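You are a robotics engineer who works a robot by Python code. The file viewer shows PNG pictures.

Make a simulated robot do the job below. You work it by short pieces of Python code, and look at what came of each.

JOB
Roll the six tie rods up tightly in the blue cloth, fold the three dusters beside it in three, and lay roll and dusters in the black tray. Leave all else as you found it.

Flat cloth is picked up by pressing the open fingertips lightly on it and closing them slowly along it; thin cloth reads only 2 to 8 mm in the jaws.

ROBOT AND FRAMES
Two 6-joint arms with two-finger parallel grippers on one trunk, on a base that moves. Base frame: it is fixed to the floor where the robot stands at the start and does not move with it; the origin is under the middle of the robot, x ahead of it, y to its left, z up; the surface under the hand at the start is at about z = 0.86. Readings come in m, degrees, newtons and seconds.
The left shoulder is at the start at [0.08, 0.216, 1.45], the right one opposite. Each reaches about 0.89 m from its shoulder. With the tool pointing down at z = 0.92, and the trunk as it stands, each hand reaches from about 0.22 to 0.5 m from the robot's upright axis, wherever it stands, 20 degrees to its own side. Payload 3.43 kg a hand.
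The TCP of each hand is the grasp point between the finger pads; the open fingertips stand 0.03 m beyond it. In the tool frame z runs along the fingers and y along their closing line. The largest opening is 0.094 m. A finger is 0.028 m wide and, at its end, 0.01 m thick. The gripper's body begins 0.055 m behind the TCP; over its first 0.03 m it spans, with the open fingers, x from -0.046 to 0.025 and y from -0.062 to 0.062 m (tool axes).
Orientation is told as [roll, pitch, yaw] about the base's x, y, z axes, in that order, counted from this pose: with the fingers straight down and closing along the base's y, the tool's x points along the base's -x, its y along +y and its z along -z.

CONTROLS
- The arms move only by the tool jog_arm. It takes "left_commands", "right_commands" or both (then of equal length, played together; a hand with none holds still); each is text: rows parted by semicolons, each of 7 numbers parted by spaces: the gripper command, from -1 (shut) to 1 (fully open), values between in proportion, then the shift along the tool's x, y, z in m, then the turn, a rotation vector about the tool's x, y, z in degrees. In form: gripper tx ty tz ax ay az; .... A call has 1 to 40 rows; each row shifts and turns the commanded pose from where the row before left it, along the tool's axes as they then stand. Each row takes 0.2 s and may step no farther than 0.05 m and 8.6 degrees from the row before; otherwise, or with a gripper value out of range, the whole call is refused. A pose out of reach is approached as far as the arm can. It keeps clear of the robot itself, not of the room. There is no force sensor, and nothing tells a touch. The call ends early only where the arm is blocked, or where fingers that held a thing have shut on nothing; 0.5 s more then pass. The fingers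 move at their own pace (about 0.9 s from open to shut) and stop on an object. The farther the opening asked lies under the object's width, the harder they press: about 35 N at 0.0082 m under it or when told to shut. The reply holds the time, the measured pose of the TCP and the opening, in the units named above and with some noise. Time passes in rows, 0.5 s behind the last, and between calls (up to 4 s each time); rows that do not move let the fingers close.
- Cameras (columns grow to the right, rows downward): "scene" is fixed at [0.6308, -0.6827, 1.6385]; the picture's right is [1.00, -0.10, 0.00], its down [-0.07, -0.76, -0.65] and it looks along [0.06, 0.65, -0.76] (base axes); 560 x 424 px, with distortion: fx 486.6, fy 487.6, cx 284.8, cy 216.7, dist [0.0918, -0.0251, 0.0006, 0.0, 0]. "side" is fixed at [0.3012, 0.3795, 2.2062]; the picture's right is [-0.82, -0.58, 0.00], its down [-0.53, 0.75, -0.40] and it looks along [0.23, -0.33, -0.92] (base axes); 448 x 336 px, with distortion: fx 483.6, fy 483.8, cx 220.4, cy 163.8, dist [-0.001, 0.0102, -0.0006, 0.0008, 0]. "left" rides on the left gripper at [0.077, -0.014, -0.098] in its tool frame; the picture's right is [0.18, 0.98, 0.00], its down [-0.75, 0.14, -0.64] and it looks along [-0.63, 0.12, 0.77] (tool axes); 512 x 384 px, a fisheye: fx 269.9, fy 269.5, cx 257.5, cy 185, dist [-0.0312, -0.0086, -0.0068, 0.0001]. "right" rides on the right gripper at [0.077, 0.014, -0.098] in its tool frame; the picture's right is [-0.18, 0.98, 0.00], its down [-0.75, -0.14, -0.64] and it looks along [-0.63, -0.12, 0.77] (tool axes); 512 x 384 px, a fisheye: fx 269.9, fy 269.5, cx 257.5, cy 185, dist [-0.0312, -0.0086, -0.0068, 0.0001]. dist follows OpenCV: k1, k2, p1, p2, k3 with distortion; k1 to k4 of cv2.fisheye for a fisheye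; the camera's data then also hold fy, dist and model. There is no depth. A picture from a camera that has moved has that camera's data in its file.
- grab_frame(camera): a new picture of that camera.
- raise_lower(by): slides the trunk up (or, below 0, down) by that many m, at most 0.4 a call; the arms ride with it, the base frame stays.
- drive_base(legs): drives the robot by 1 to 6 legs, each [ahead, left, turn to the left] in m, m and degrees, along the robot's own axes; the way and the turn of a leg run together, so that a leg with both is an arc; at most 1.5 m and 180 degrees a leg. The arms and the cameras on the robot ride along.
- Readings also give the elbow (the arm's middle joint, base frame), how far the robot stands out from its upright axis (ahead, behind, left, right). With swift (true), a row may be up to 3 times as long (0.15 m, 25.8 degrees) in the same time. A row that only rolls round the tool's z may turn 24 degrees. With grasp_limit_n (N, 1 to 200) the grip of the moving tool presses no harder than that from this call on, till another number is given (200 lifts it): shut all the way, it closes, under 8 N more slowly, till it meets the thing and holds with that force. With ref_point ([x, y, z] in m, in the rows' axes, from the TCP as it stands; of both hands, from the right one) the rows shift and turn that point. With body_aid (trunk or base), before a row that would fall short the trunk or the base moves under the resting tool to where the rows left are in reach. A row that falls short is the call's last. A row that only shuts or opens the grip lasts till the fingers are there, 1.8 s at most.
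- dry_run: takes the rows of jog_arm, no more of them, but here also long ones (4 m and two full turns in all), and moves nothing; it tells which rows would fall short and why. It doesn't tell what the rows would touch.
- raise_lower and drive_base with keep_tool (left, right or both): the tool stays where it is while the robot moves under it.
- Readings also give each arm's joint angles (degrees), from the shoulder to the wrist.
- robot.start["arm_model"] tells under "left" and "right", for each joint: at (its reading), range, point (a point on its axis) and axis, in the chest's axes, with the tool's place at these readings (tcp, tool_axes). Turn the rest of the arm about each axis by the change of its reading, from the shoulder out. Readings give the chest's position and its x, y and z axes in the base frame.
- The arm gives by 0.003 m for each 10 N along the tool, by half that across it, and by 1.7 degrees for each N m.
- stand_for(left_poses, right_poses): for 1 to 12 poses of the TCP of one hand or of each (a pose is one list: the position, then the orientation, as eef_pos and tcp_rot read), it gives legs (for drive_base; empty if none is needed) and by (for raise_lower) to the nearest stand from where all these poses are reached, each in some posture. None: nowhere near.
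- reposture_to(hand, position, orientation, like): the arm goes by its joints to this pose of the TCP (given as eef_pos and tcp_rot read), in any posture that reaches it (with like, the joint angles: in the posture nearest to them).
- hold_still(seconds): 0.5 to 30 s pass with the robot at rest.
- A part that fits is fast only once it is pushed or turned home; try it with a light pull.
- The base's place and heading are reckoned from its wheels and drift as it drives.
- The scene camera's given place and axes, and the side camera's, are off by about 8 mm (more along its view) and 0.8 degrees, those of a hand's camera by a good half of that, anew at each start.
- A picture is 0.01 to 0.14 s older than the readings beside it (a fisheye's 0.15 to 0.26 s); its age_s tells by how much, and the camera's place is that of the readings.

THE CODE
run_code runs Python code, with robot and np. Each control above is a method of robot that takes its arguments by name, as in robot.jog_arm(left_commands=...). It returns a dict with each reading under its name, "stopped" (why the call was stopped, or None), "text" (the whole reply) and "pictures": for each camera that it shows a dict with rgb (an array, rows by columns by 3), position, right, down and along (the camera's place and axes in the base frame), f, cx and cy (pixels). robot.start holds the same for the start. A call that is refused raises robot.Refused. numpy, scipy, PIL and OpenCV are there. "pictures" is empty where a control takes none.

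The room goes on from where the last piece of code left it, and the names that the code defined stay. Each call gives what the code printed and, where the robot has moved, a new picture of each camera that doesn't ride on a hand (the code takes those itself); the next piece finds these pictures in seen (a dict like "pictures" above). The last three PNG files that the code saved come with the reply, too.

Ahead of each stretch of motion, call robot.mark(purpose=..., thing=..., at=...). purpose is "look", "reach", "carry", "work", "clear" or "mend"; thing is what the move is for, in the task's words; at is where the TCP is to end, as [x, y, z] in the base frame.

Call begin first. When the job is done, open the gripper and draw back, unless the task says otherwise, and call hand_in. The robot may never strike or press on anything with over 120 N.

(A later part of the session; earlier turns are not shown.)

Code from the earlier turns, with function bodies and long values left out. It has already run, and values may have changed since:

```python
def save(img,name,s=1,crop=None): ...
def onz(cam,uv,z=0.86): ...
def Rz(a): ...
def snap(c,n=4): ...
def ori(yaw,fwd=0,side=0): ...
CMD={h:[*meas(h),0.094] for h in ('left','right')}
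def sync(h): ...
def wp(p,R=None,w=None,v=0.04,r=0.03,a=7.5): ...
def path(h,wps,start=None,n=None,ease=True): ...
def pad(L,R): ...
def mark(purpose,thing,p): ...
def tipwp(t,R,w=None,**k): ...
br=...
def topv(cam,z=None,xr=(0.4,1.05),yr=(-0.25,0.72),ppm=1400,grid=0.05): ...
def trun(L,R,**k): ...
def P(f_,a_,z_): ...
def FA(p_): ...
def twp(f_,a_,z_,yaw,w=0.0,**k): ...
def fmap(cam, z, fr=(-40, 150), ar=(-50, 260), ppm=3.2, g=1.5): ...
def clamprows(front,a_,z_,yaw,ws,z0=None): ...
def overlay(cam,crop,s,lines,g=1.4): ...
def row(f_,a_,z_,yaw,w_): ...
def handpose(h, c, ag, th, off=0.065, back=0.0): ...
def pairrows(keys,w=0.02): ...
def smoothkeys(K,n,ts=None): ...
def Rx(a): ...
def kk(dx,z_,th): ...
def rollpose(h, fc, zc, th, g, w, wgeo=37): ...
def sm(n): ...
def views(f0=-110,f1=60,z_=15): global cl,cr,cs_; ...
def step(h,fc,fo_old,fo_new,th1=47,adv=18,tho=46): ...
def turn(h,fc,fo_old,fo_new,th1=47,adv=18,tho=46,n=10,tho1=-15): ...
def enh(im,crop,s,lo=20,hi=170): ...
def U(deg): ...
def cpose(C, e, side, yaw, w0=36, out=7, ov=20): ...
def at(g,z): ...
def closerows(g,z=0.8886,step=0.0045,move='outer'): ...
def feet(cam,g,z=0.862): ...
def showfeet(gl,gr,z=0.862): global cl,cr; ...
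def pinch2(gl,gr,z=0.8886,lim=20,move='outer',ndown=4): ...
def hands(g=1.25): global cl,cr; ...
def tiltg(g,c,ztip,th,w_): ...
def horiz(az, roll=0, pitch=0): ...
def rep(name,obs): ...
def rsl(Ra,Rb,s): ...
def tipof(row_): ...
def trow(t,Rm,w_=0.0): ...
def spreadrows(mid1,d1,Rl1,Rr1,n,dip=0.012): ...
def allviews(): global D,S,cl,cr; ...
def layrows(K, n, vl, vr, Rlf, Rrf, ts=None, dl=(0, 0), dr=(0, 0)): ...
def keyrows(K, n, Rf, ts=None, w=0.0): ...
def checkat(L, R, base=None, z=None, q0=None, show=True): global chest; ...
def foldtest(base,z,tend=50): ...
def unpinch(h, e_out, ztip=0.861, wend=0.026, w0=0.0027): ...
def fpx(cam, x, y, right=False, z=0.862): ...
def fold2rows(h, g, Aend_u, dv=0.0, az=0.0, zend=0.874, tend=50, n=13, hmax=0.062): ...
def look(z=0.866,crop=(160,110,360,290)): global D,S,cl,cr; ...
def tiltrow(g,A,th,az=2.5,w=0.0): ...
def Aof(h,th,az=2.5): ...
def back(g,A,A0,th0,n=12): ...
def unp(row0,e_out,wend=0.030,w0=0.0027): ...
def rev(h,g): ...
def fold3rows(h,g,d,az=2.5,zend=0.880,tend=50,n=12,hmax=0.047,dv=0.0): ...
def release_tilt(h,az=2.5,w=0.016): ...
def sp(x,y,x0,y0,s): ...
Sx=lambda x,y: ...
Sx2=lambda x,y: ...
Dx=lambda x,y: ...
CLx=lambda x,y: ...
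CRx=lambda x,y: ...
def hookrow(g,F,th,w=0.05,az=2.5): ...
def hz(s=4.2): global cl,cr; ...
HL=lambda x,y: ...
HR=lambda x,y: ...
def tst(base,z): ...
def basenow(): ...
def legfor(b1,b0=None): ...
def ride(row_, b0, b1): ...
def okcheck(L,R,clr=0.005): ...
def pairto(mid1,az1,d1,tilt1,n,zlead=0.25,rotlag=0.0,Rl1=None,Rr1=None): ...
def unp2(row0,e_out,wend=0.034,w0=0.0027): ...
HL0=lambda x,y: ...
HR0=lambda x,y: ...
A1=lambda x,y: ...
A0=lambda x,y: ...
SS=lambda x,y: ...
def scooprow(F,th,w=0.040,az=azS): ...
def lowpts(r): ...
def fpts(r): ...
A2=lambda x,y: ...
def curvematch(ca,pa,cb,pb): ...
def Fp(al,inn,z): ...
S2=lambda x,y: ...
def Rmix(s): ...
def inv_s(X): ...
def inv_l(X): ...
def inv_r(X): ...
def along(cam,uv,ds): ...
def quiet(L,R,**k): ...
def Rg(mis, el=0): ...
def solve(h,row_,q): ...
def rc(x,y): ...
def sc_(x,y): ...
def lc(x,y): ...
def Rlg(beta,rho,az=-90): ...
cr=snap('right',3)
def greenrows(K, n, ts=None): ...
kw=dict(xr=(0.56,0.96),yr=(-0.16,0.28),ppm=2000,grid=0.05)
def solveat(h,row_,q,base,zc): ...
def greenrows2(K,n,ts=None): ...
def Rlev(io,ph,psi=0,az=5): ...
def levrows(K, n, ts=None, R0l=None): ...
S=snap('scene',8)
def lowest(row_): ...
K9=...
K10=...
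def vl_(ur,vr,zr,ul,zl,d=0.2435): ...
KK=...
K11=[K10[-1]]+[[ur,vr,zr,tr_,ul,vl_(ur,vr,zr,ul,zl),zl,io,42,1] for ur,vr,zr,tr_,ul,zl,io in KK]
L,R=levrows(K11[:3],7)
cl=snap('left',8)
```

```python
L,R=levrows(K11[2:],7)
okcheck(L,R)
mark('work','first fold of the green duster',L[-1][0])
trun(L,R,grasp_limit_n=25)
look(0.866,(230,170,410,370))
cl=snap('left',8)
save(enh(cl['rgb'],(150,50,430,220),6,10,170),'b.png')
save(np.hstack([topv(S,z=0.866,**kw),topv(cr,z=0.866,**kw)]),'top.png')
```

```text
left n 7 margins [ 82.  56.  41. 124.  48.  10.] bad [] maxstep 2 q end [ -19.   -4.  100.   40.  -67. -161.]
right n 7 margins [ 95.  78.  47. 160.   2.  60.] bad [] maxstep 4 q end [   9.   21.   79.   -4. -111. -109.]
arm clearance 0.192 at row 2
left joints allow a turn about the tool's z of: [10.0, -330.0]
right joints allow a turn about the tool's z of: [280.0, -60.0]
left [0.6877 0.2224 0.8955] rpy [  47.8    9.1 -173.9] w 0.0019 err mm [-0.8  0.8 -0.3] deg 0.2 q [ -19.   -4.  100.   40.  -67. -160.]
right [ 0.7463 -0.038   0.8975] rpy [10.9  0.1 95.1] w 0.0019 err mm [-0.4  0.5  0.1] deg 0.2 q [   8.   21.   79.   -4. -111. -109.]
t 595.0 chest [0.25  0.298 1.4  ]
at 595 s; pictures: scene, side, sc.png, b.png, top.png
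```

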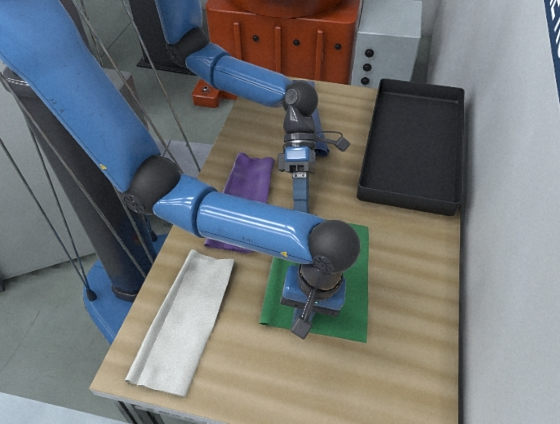

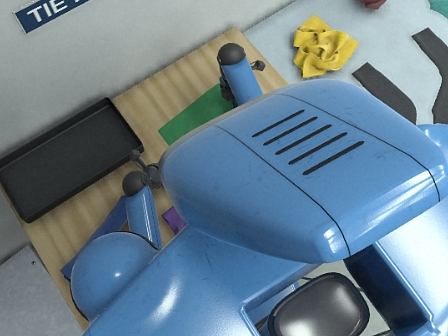

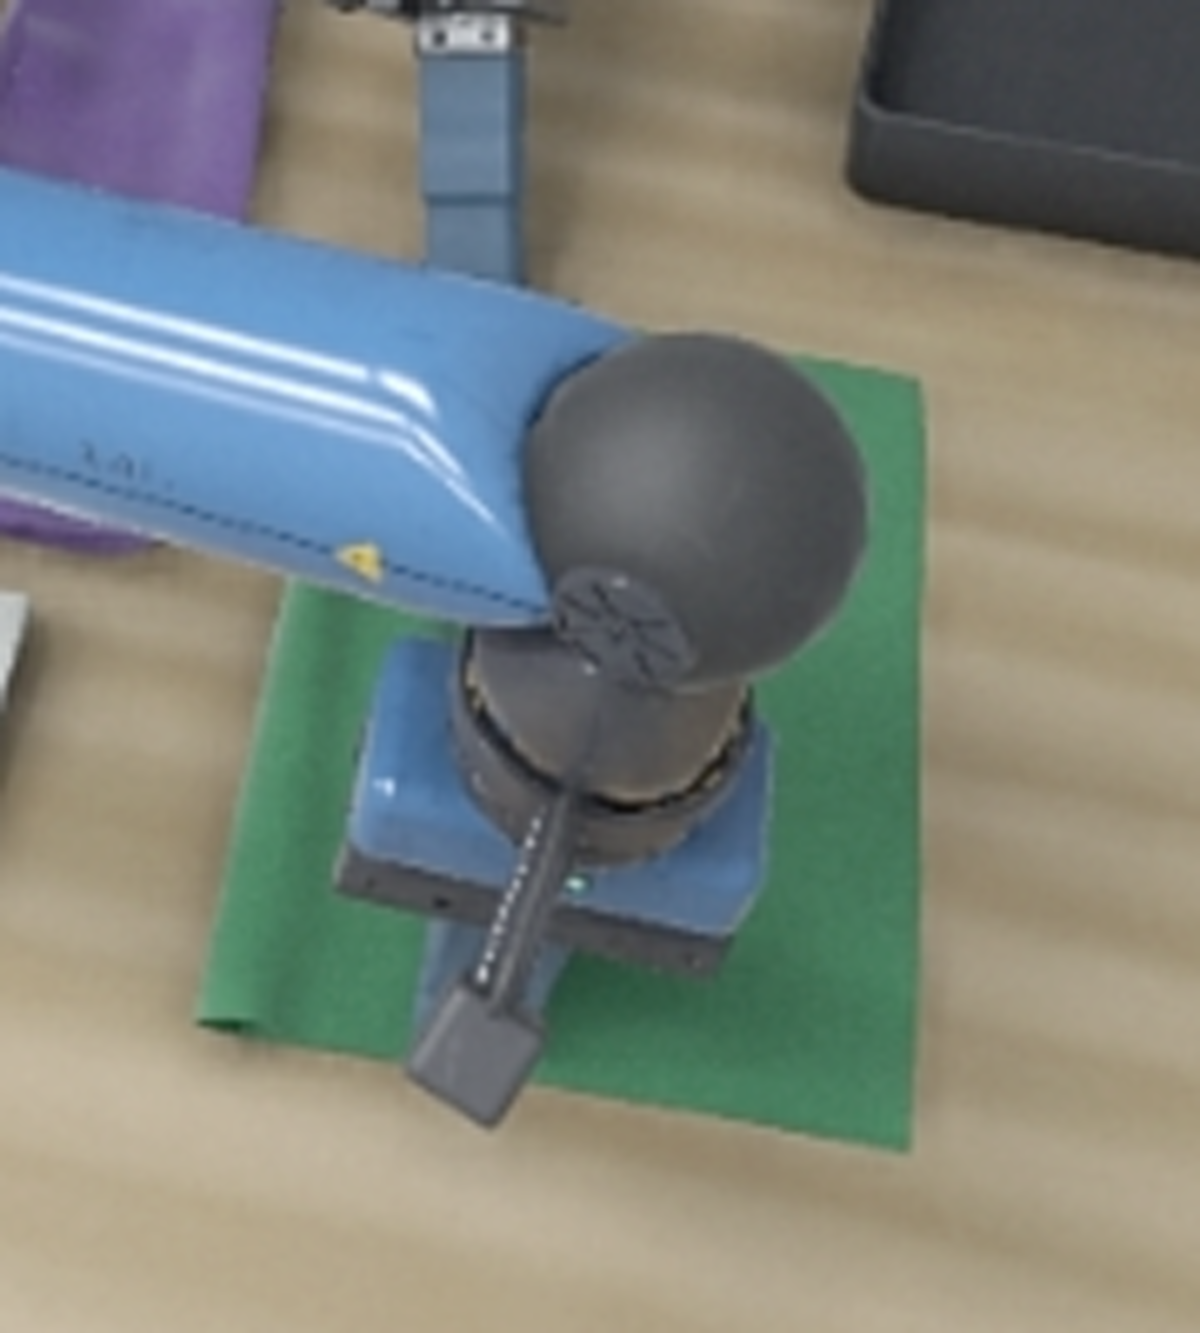

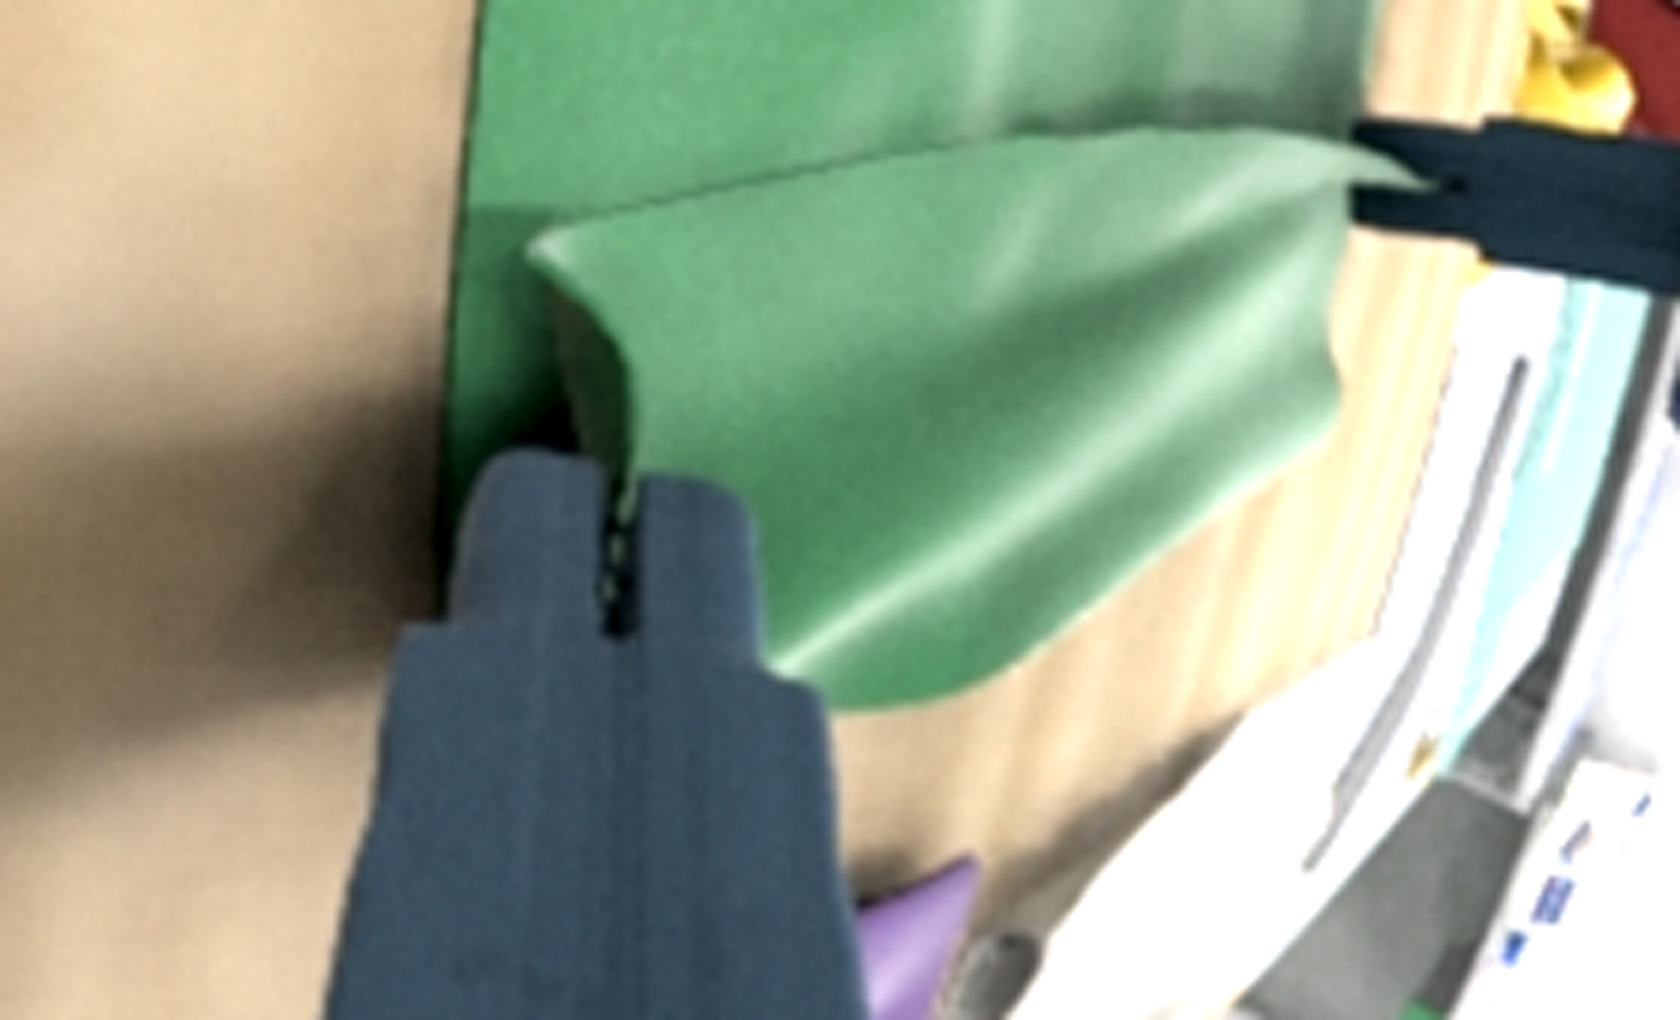

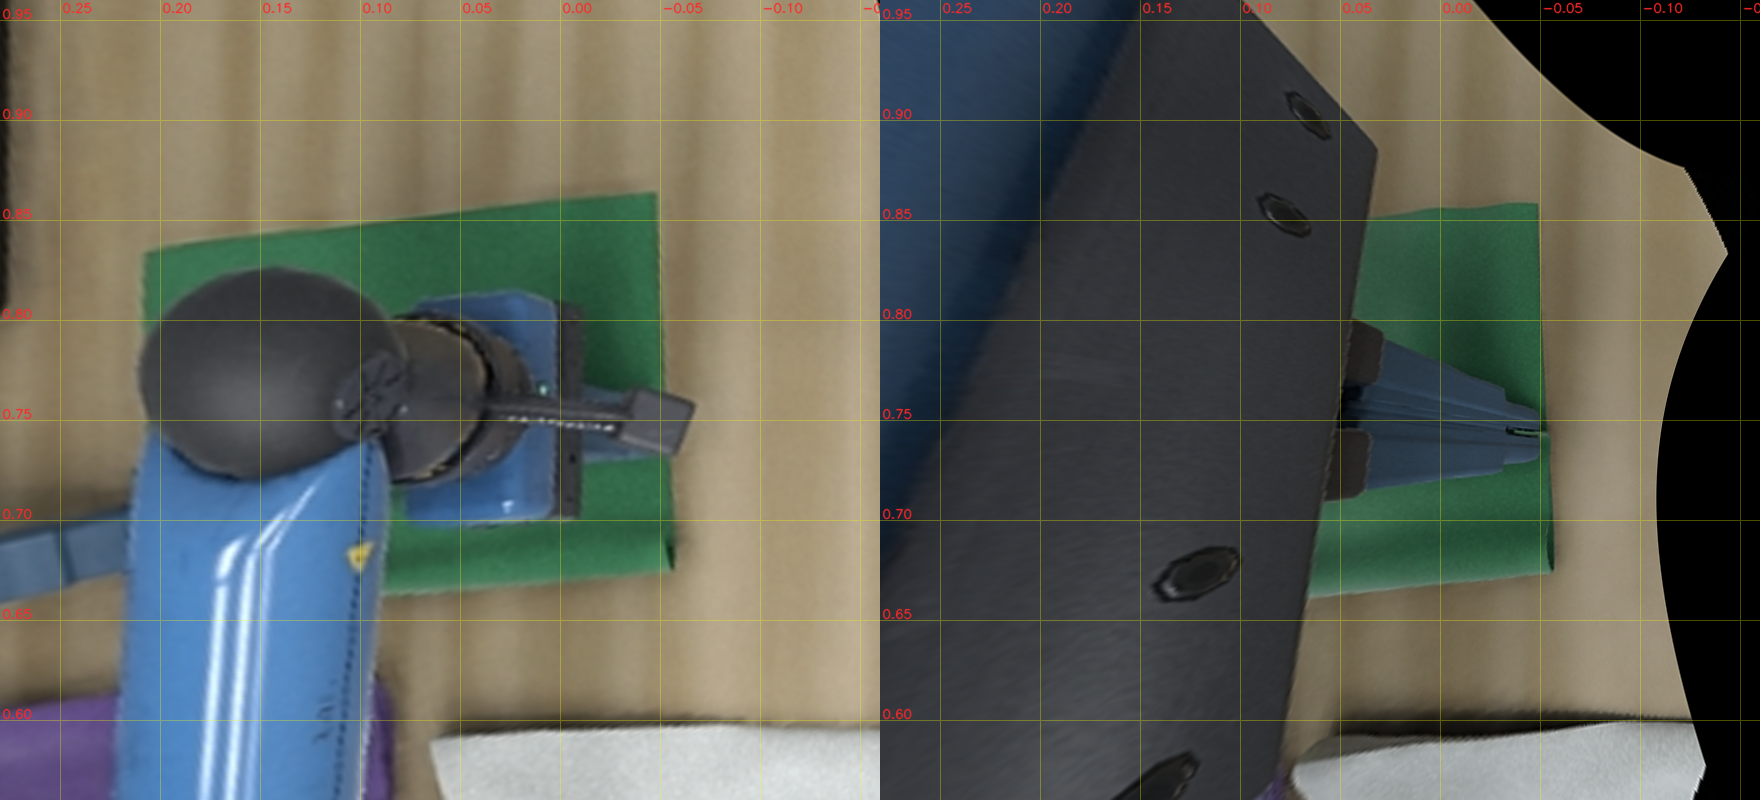

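```python
az=6
gl=cpose((0.830,0.208),180+az,+1,-90+az,34,7.5,18); gr=cpose((0.858,-0.048),180+az,-1,90+az,34,7.5,18)
tl0,tr0=tipof(CMD['left']),tipof(CMD['right']); Rl=CMD['left'][1]; zl=Rl[:,2]
R=[]
for w_,l_,til,df,dz in [(0.013,0.003,-10,0,0),(0.018,0.007,-7,0,0.0005),(0.022,0.013,-3,0.002,0.001),(0.024,0.018,0,0.009,0.001),(0.026,0.022,0,0.019,0.001),(0.028,0.024,0,0.030,0.003)]:
    R.append(trow(tr0+U(5)*((l_-0.002)/2+df)+[0,0,dz],Rz(5)@ori(90,til),w_))
R+=path('right',[wp(at(gr,0.925)-0.04*U(az),gr['R'],0.034,v=0.02),wp(at(gr,0.925),gr['R'],0.034,v=0.02)],start=R[-1])
L=[trow(tl0,Rl,0.013),trow(tl0+[0,0,0.002],Rl,0.014),trow(tl0+[0,0,0.004]-0.003*zl,Rl,0.014),trow(tl0+[0,0,0.003]-0.012*zl+[0,0.003,0],Rl,0.014),trow(tl0+[0,0,0.003]-0.028*zl+[0,0.006,0],Rl,0.016)]
L+=path('left',[tipwp((0.74,0.215,0.935),rsl(Rl,gl['R'],0.45),0.026,v=0.025,a=8.2),wp(at(gl,0.925),gl['R'],0.034,v=0.025,a=8.2)],start=L[-1])
L,R=pad(L,R); okcheck(L,R); print(np.array([lowest(r_) for r_ in L]).round(3)[::2])
mark('clear','green duster',L[4][0]); 
trun(L[:6],R[:6],grasp_limit_n=25,show=False) if False else None
```

```text
left n 19 margins [ 78.  60.  38. 123.  16.  11.] bad [] maxstep 12 q end [-29.  34.  65.   0. -99. -50.]
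right n 19 margins [ 97.  83.  61. 161.   5.  62.] bad [] maxstep 5 q end [   9.   31.   70.   -0. -101. -109.]
arm clearance 0.131 at row 18
[[0.657 0.301 0.883]
 [0.656 0.303 0.889]
 [0.652 0.327 0.904]
 [0.65  0.316 0.923]
 [0.694 0.32  0.949]
 [0.694 0.305 0.967]
 [0.698 0.287 0.977]
 [0.709 0.264 0.979]
 [0.726 0.239 0.98 ]
 [0.747 0.17  0.98 ]]
at 595 s; pictures: none, as the robot has not moved
```

```python
mark('clear','green duster',L[5][0])
trun(L[:6],R[:6],grasp_limit_n=25,show=False)
mark('reach','far corners of the green duster',L[-1][0])
trun(L[6:],R[6:],grasp_limit_n=25)
S=snap('scene',4)
showfeet(gl,gr)
save(np.hstack([topv(cl,z=0.864,**kw),topv(cr,z=0.864,**kw)]),'top.png')
save(br(S['rgb'],1.3),'sc.png',6,(230,170,410,370))
```

```text
left joints allow a turn about the tool's z of: [10.0, -320.0]
right joints allow a turn about the tool's z of: [280.0, -60.0]
left joints allow a turn about the tool's z of: [120.0, -220.0]
right joints allow a turn about the tool's z of: [280.0, -60.0]
left [0.8057 0.2023 0.9248] rpy [ -0.    0.1 -83.8] w 0.0338 err mm [-0.4  0.8 -0.2] deg 0.2 q [-29.  33.  65.  -0. -99. -50.]
right [ 0.8332 -0.0456  0.9245] rpy [-0.1  0.3 95.9] w 0.0331 err mm [ 0.   0.9 -0.5] deg 0.3 q [   8.   30.   70.   -0. -101. -109.]
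t 599.9 chest [0.251 0.298 1.4  ]
at 600 s; pictures: scene, side, hands.png, top.png, sc.png
```

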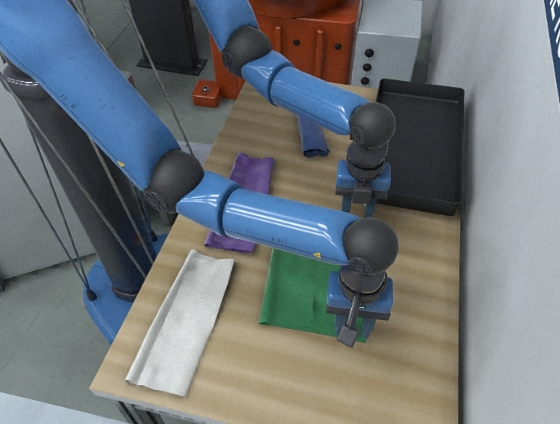

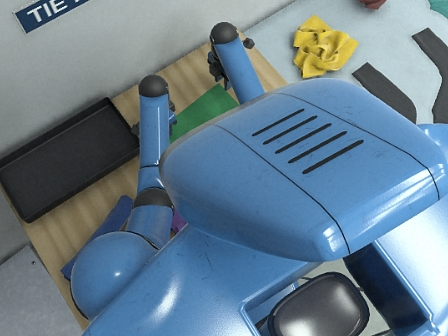

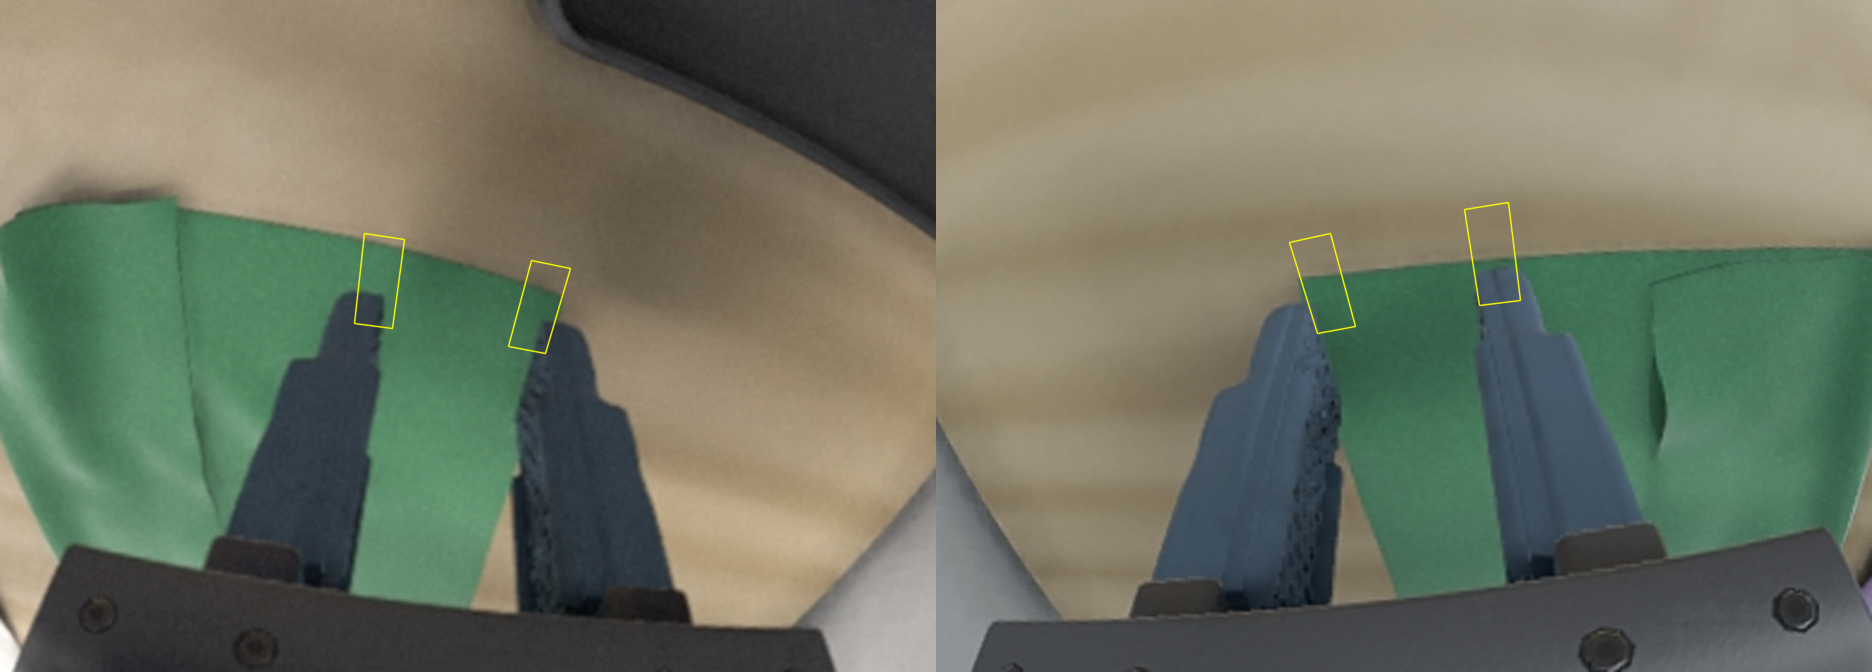

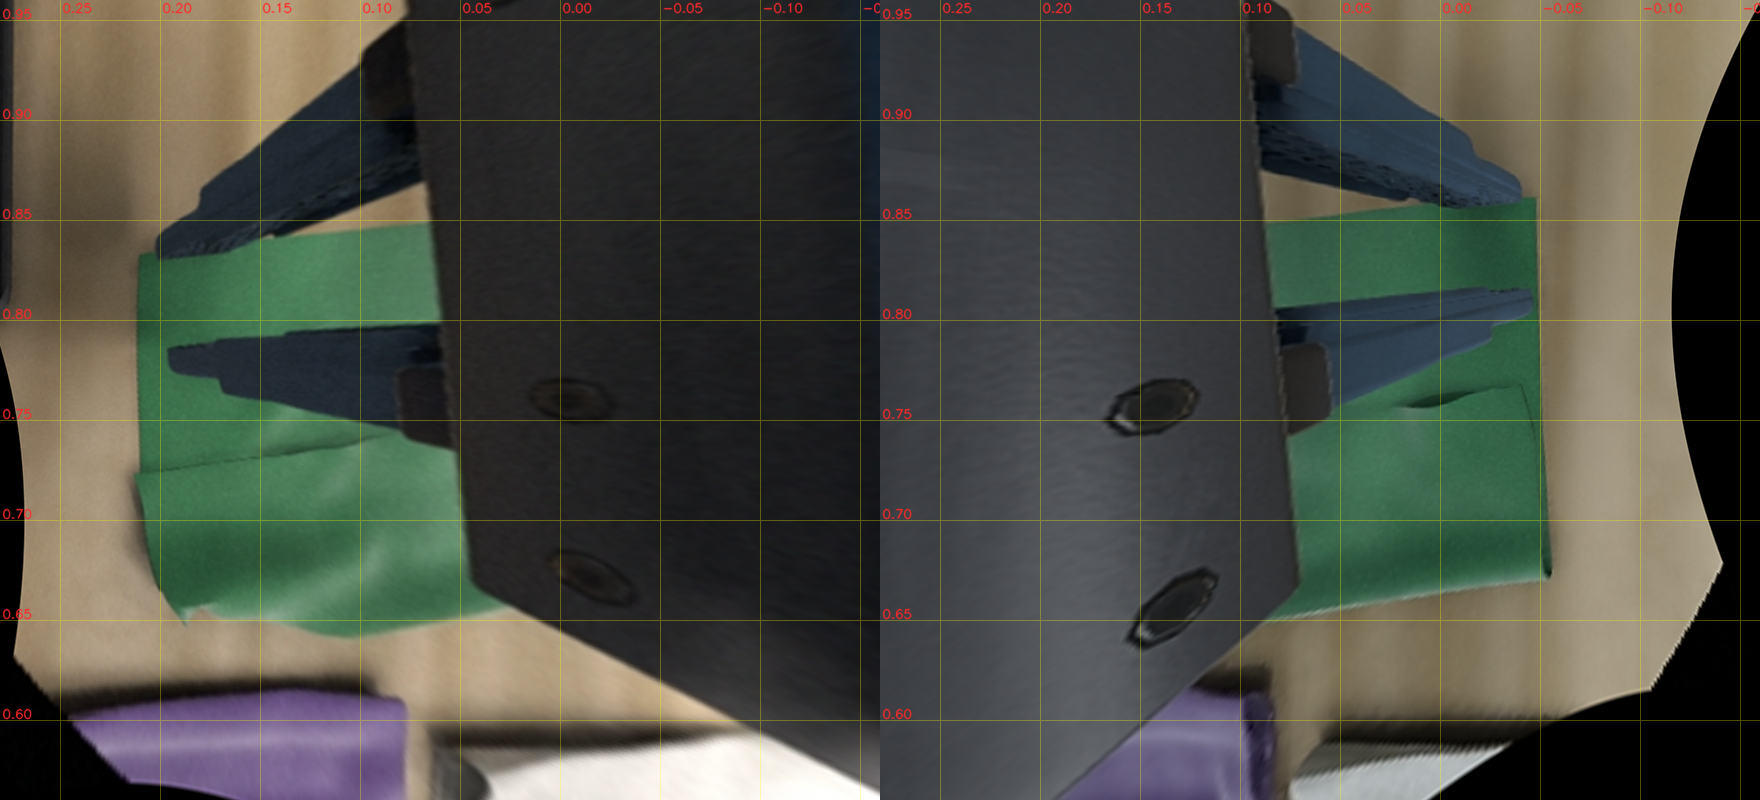

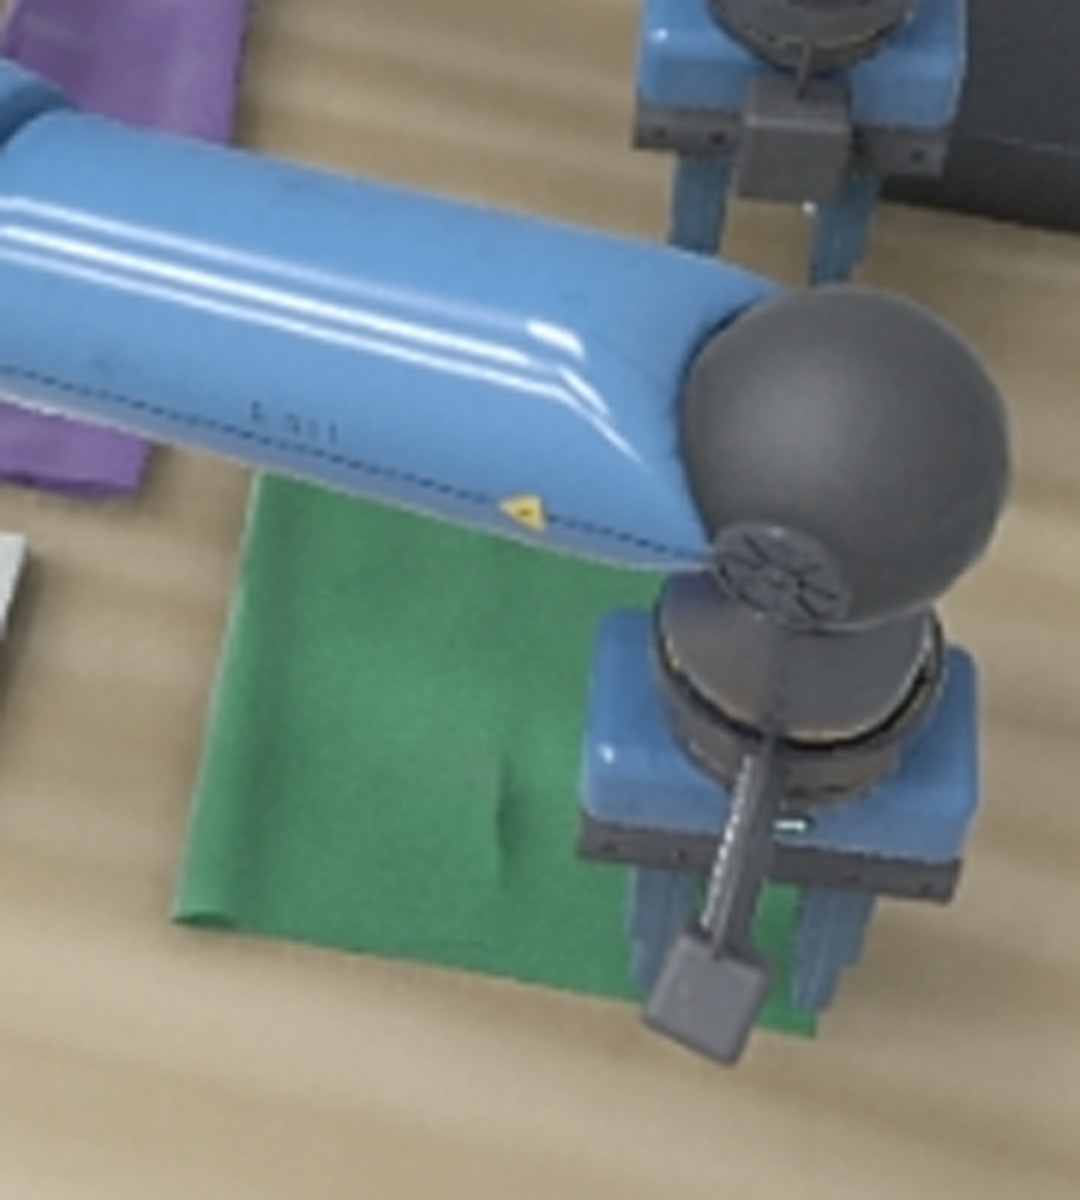

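```python
CL=fpx(cl,560,292); CR=fpx(cr,1299,278,True); print(CL,CR, np.degrees(np.arctan2(CR[0]-CL[0],CL[1]-CR[1])))
gl=cpose(CL,180+az,+1,-90+az,34,7.5,18); gr=cpose(CR,180+az,-1,90+az,34,7.5,18)
print(gl['c'],gr['c'])
mark('reach','far corners of the green duster',at(gl,0.8886))
try: pinch2(gl,gr,0.8886,20,'outer',3)
except RuntimeError:
    for h in CMD: sync(h)
hands()
```

```text
[0.8322 0.2106 0.862 ] [ 0.8618 -0.0471  0.862 ] 6.53625582698804
[0.8083 0.2041 0.    ] [ 0.837  -0.0457  0.    ]
left joints allow a turn about the tool's z of: [120.0, -220.0]
right joints allow a turn about the tool's z of: [280.0, -60.0]
left [0.7937 0.2031 0.8915] rpy [  0.3   0.  -83.6] w 0.0027 err mm [0.8 0.7 2.9] deg 0.5 q [-30.  31.  63.  -0. -94. -49.]
right [ 0.8231 -0.0467  0.8915] rpy [-0.6  0.3 95.9] w 0.0004 err mm [1.6 0.6 2.9] deg 0.7 q [   9.   28.   68.    0.  -96. -109.]
t 603.9 chest [0.25  0.298 1.4  ]
at 604 s; pictures: scene, side, hands.png
```

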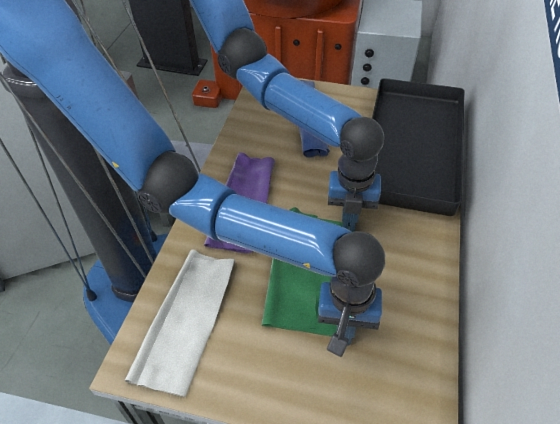

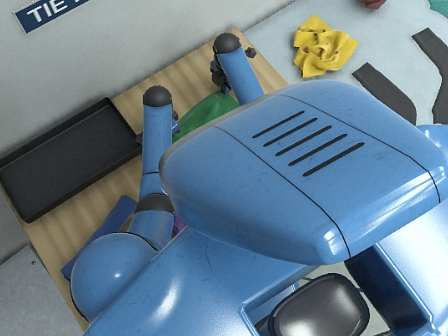

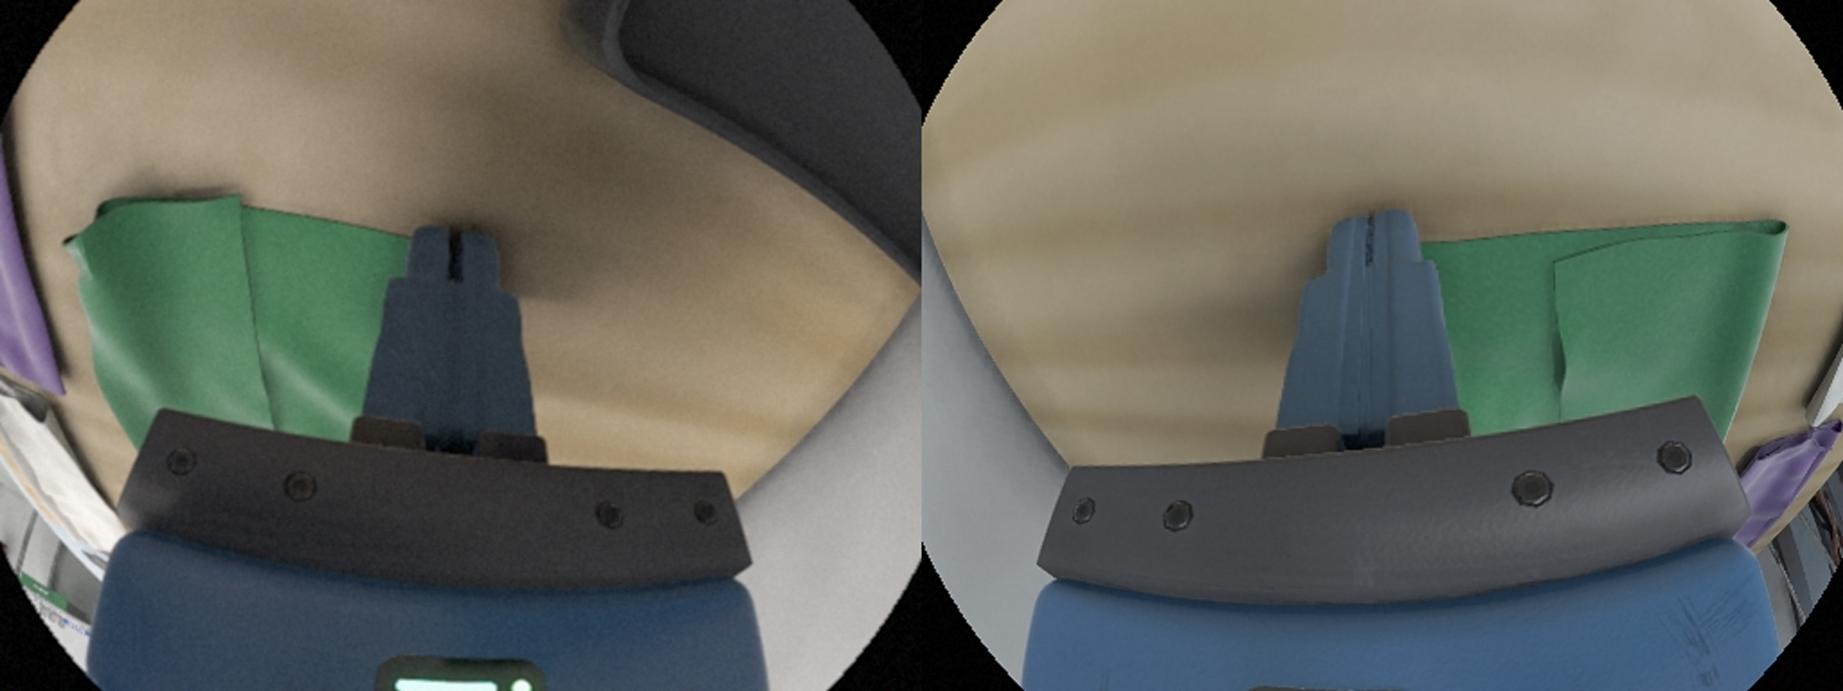

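```python
S=snap('scene',8); D=snap('side',8); cr=snap('right',6); cl=snap('left',6)
save(enh(S['rgb'],(290,290,390,370),10,20,200),'a.png')
save(enh(D['rgb'],(160,70,260,150),10,20,200),'d.png')
save(np.hstack([enh(cl['rgb'],(190,100,320,230),7,5,140),enh(cr['rgb'],(190,100,320,230),7,5,140)]),'b.png')
```

```text
at 604 s; pictures: a.png, d.png, b.png
```

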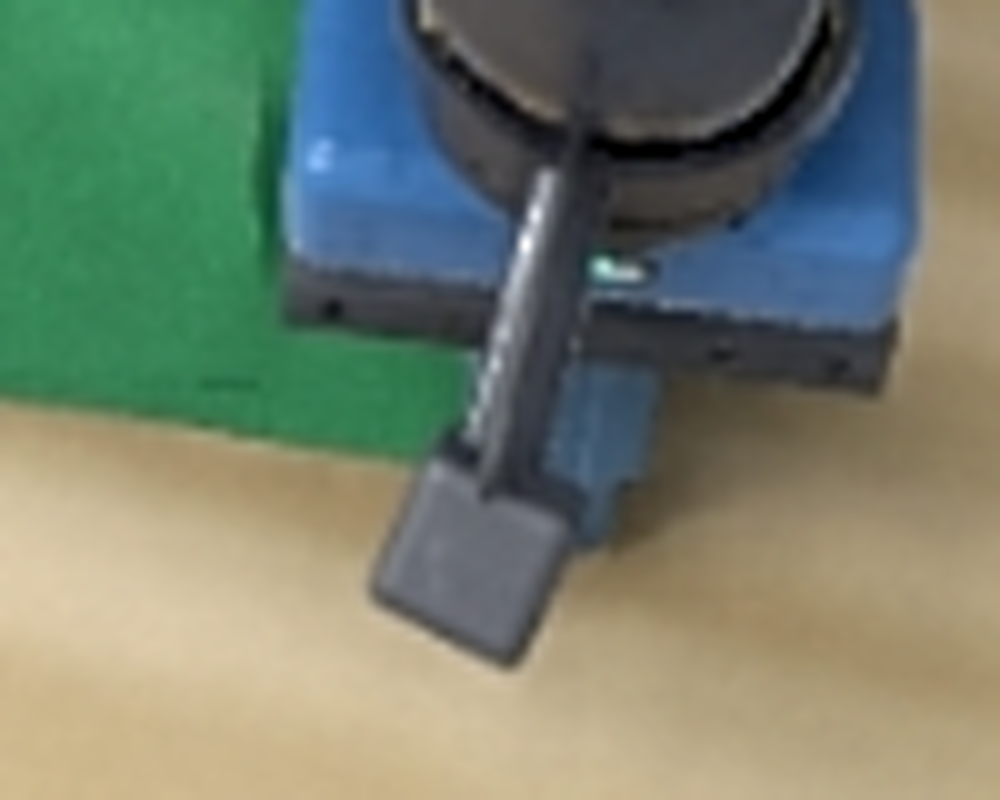

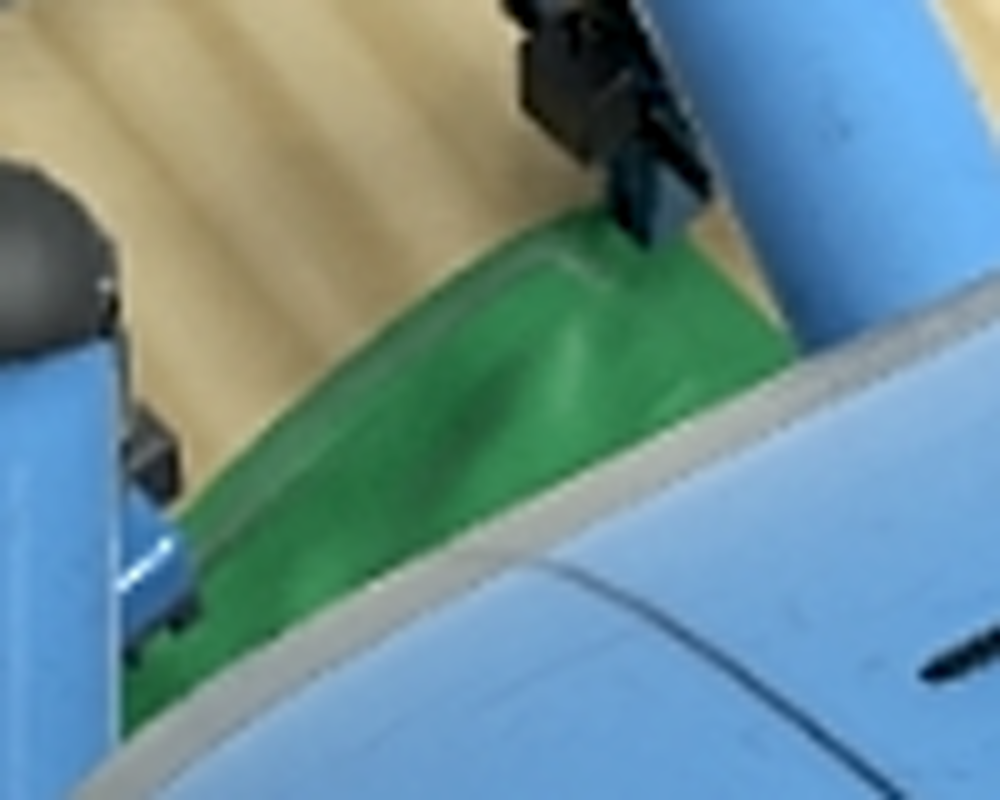

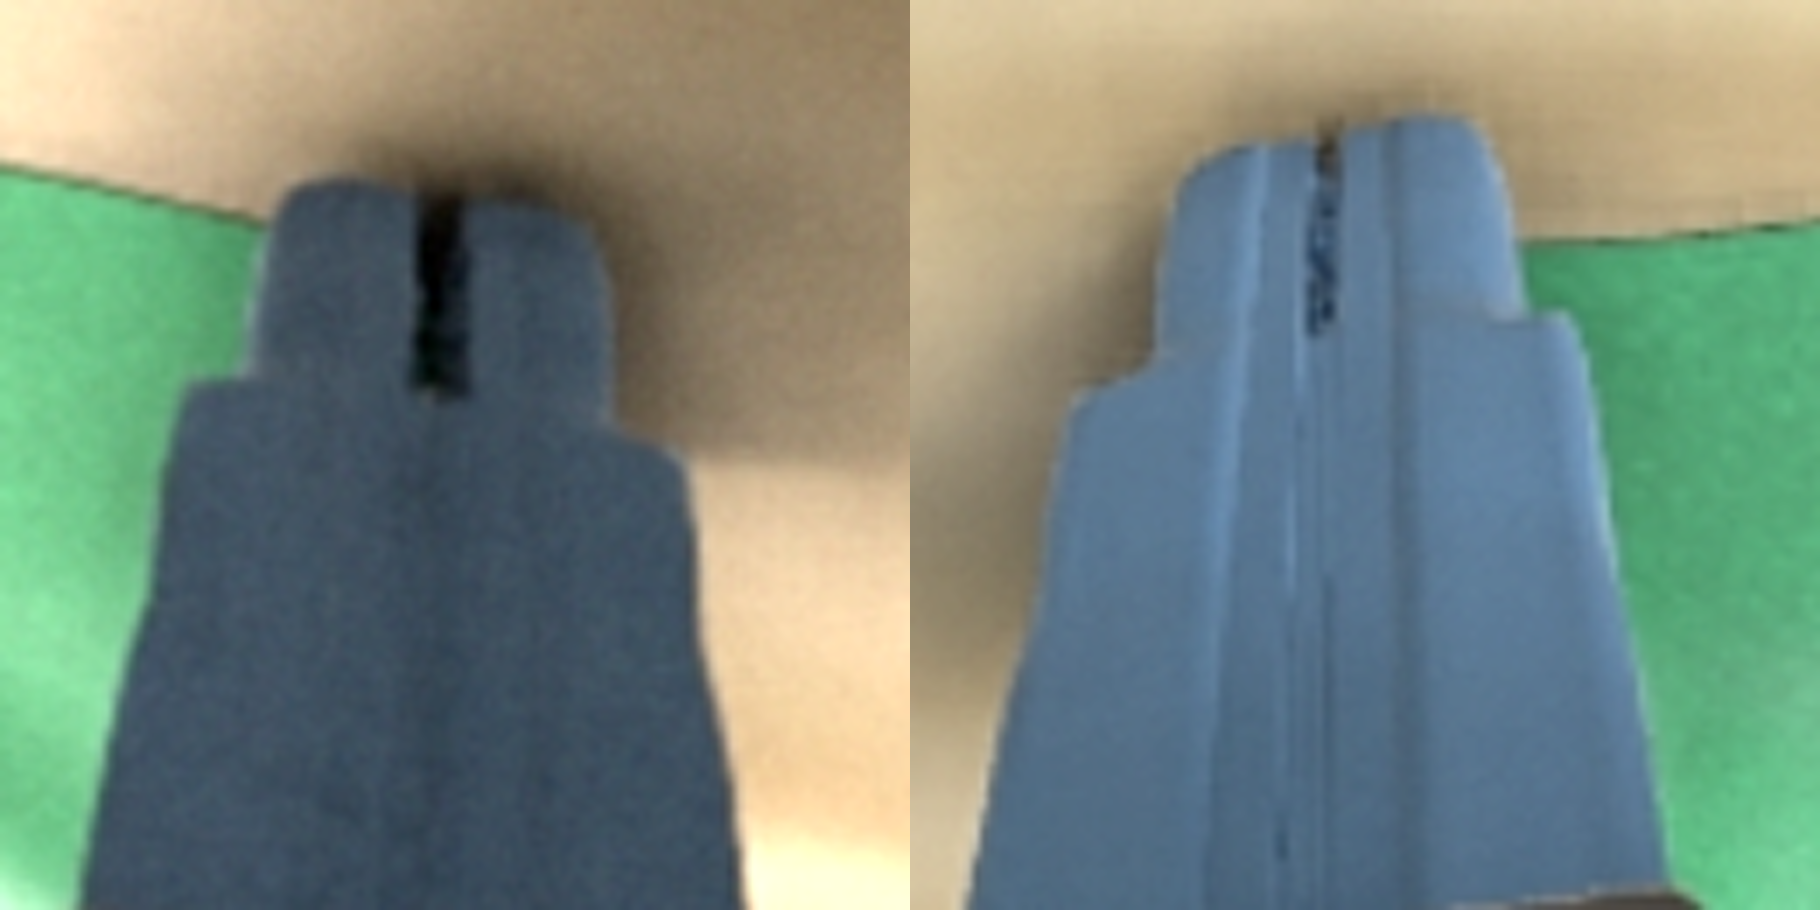

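```python
r0=trow(tipof(CMD['right'])+[0,0,0.0015],CMD['right'][1])
R=unp2(r0,az,0.034,0.001)
R+=path('right',[wp(R[-1][0]+[0,0.004,0.028],None,0.034,v=0.012)],start=R[-1])
okcheck(None,R)
mark('mend','far right corner of the green duster',R[-1][0])
trun(None,R,grasp_limit_n=20)
S=snap('scene',4); D=snap('side',8)
showfeet(gl,gr)
save(enh(D['rgb'],(160,70,260,150),10,20,200),'d.png')
save(np.hstack([topv(cl,z=0.864,**kw),topv(cr,z=0.864,**kw)]),'top.png')
```

```text
left n 10 margins [ 77.  93.  60. 164.  21. 122.] bad [] maxstep 0 q end [-30.  31.  62.   0. -94. -50.]
right n 10 margins [ 98.  93.  60. 164.  16.  62.] bad [] maxstep 2 q end [   8.   31.   68.    0.  -99. -109.]
arm clearance 0.126 at row 9
right joints allow a turn about the tool's z of: [280.0, -60.0]
left [0.7938 0.203  0.8915] rpy [  0.2   0.  -83.6] w 0.0027 err mm [1.  0.5 2.9] deg 0.4 q [-30.  31.  63.  -0. -94. -49.]
right [ 0.8379 -0.0413  0.9182] rpy [ 0.   0.3 96.1] w 0.0342 err mm [-0.1  0.3  0.1] deg 0.3 q [   8.   31.   68.   -0.  -99. -109.]
t 606.9 chest [0.25  0.298 1.4  ]
at 607 s; pictures: scene, side, hands.png, d.png, top.png
```

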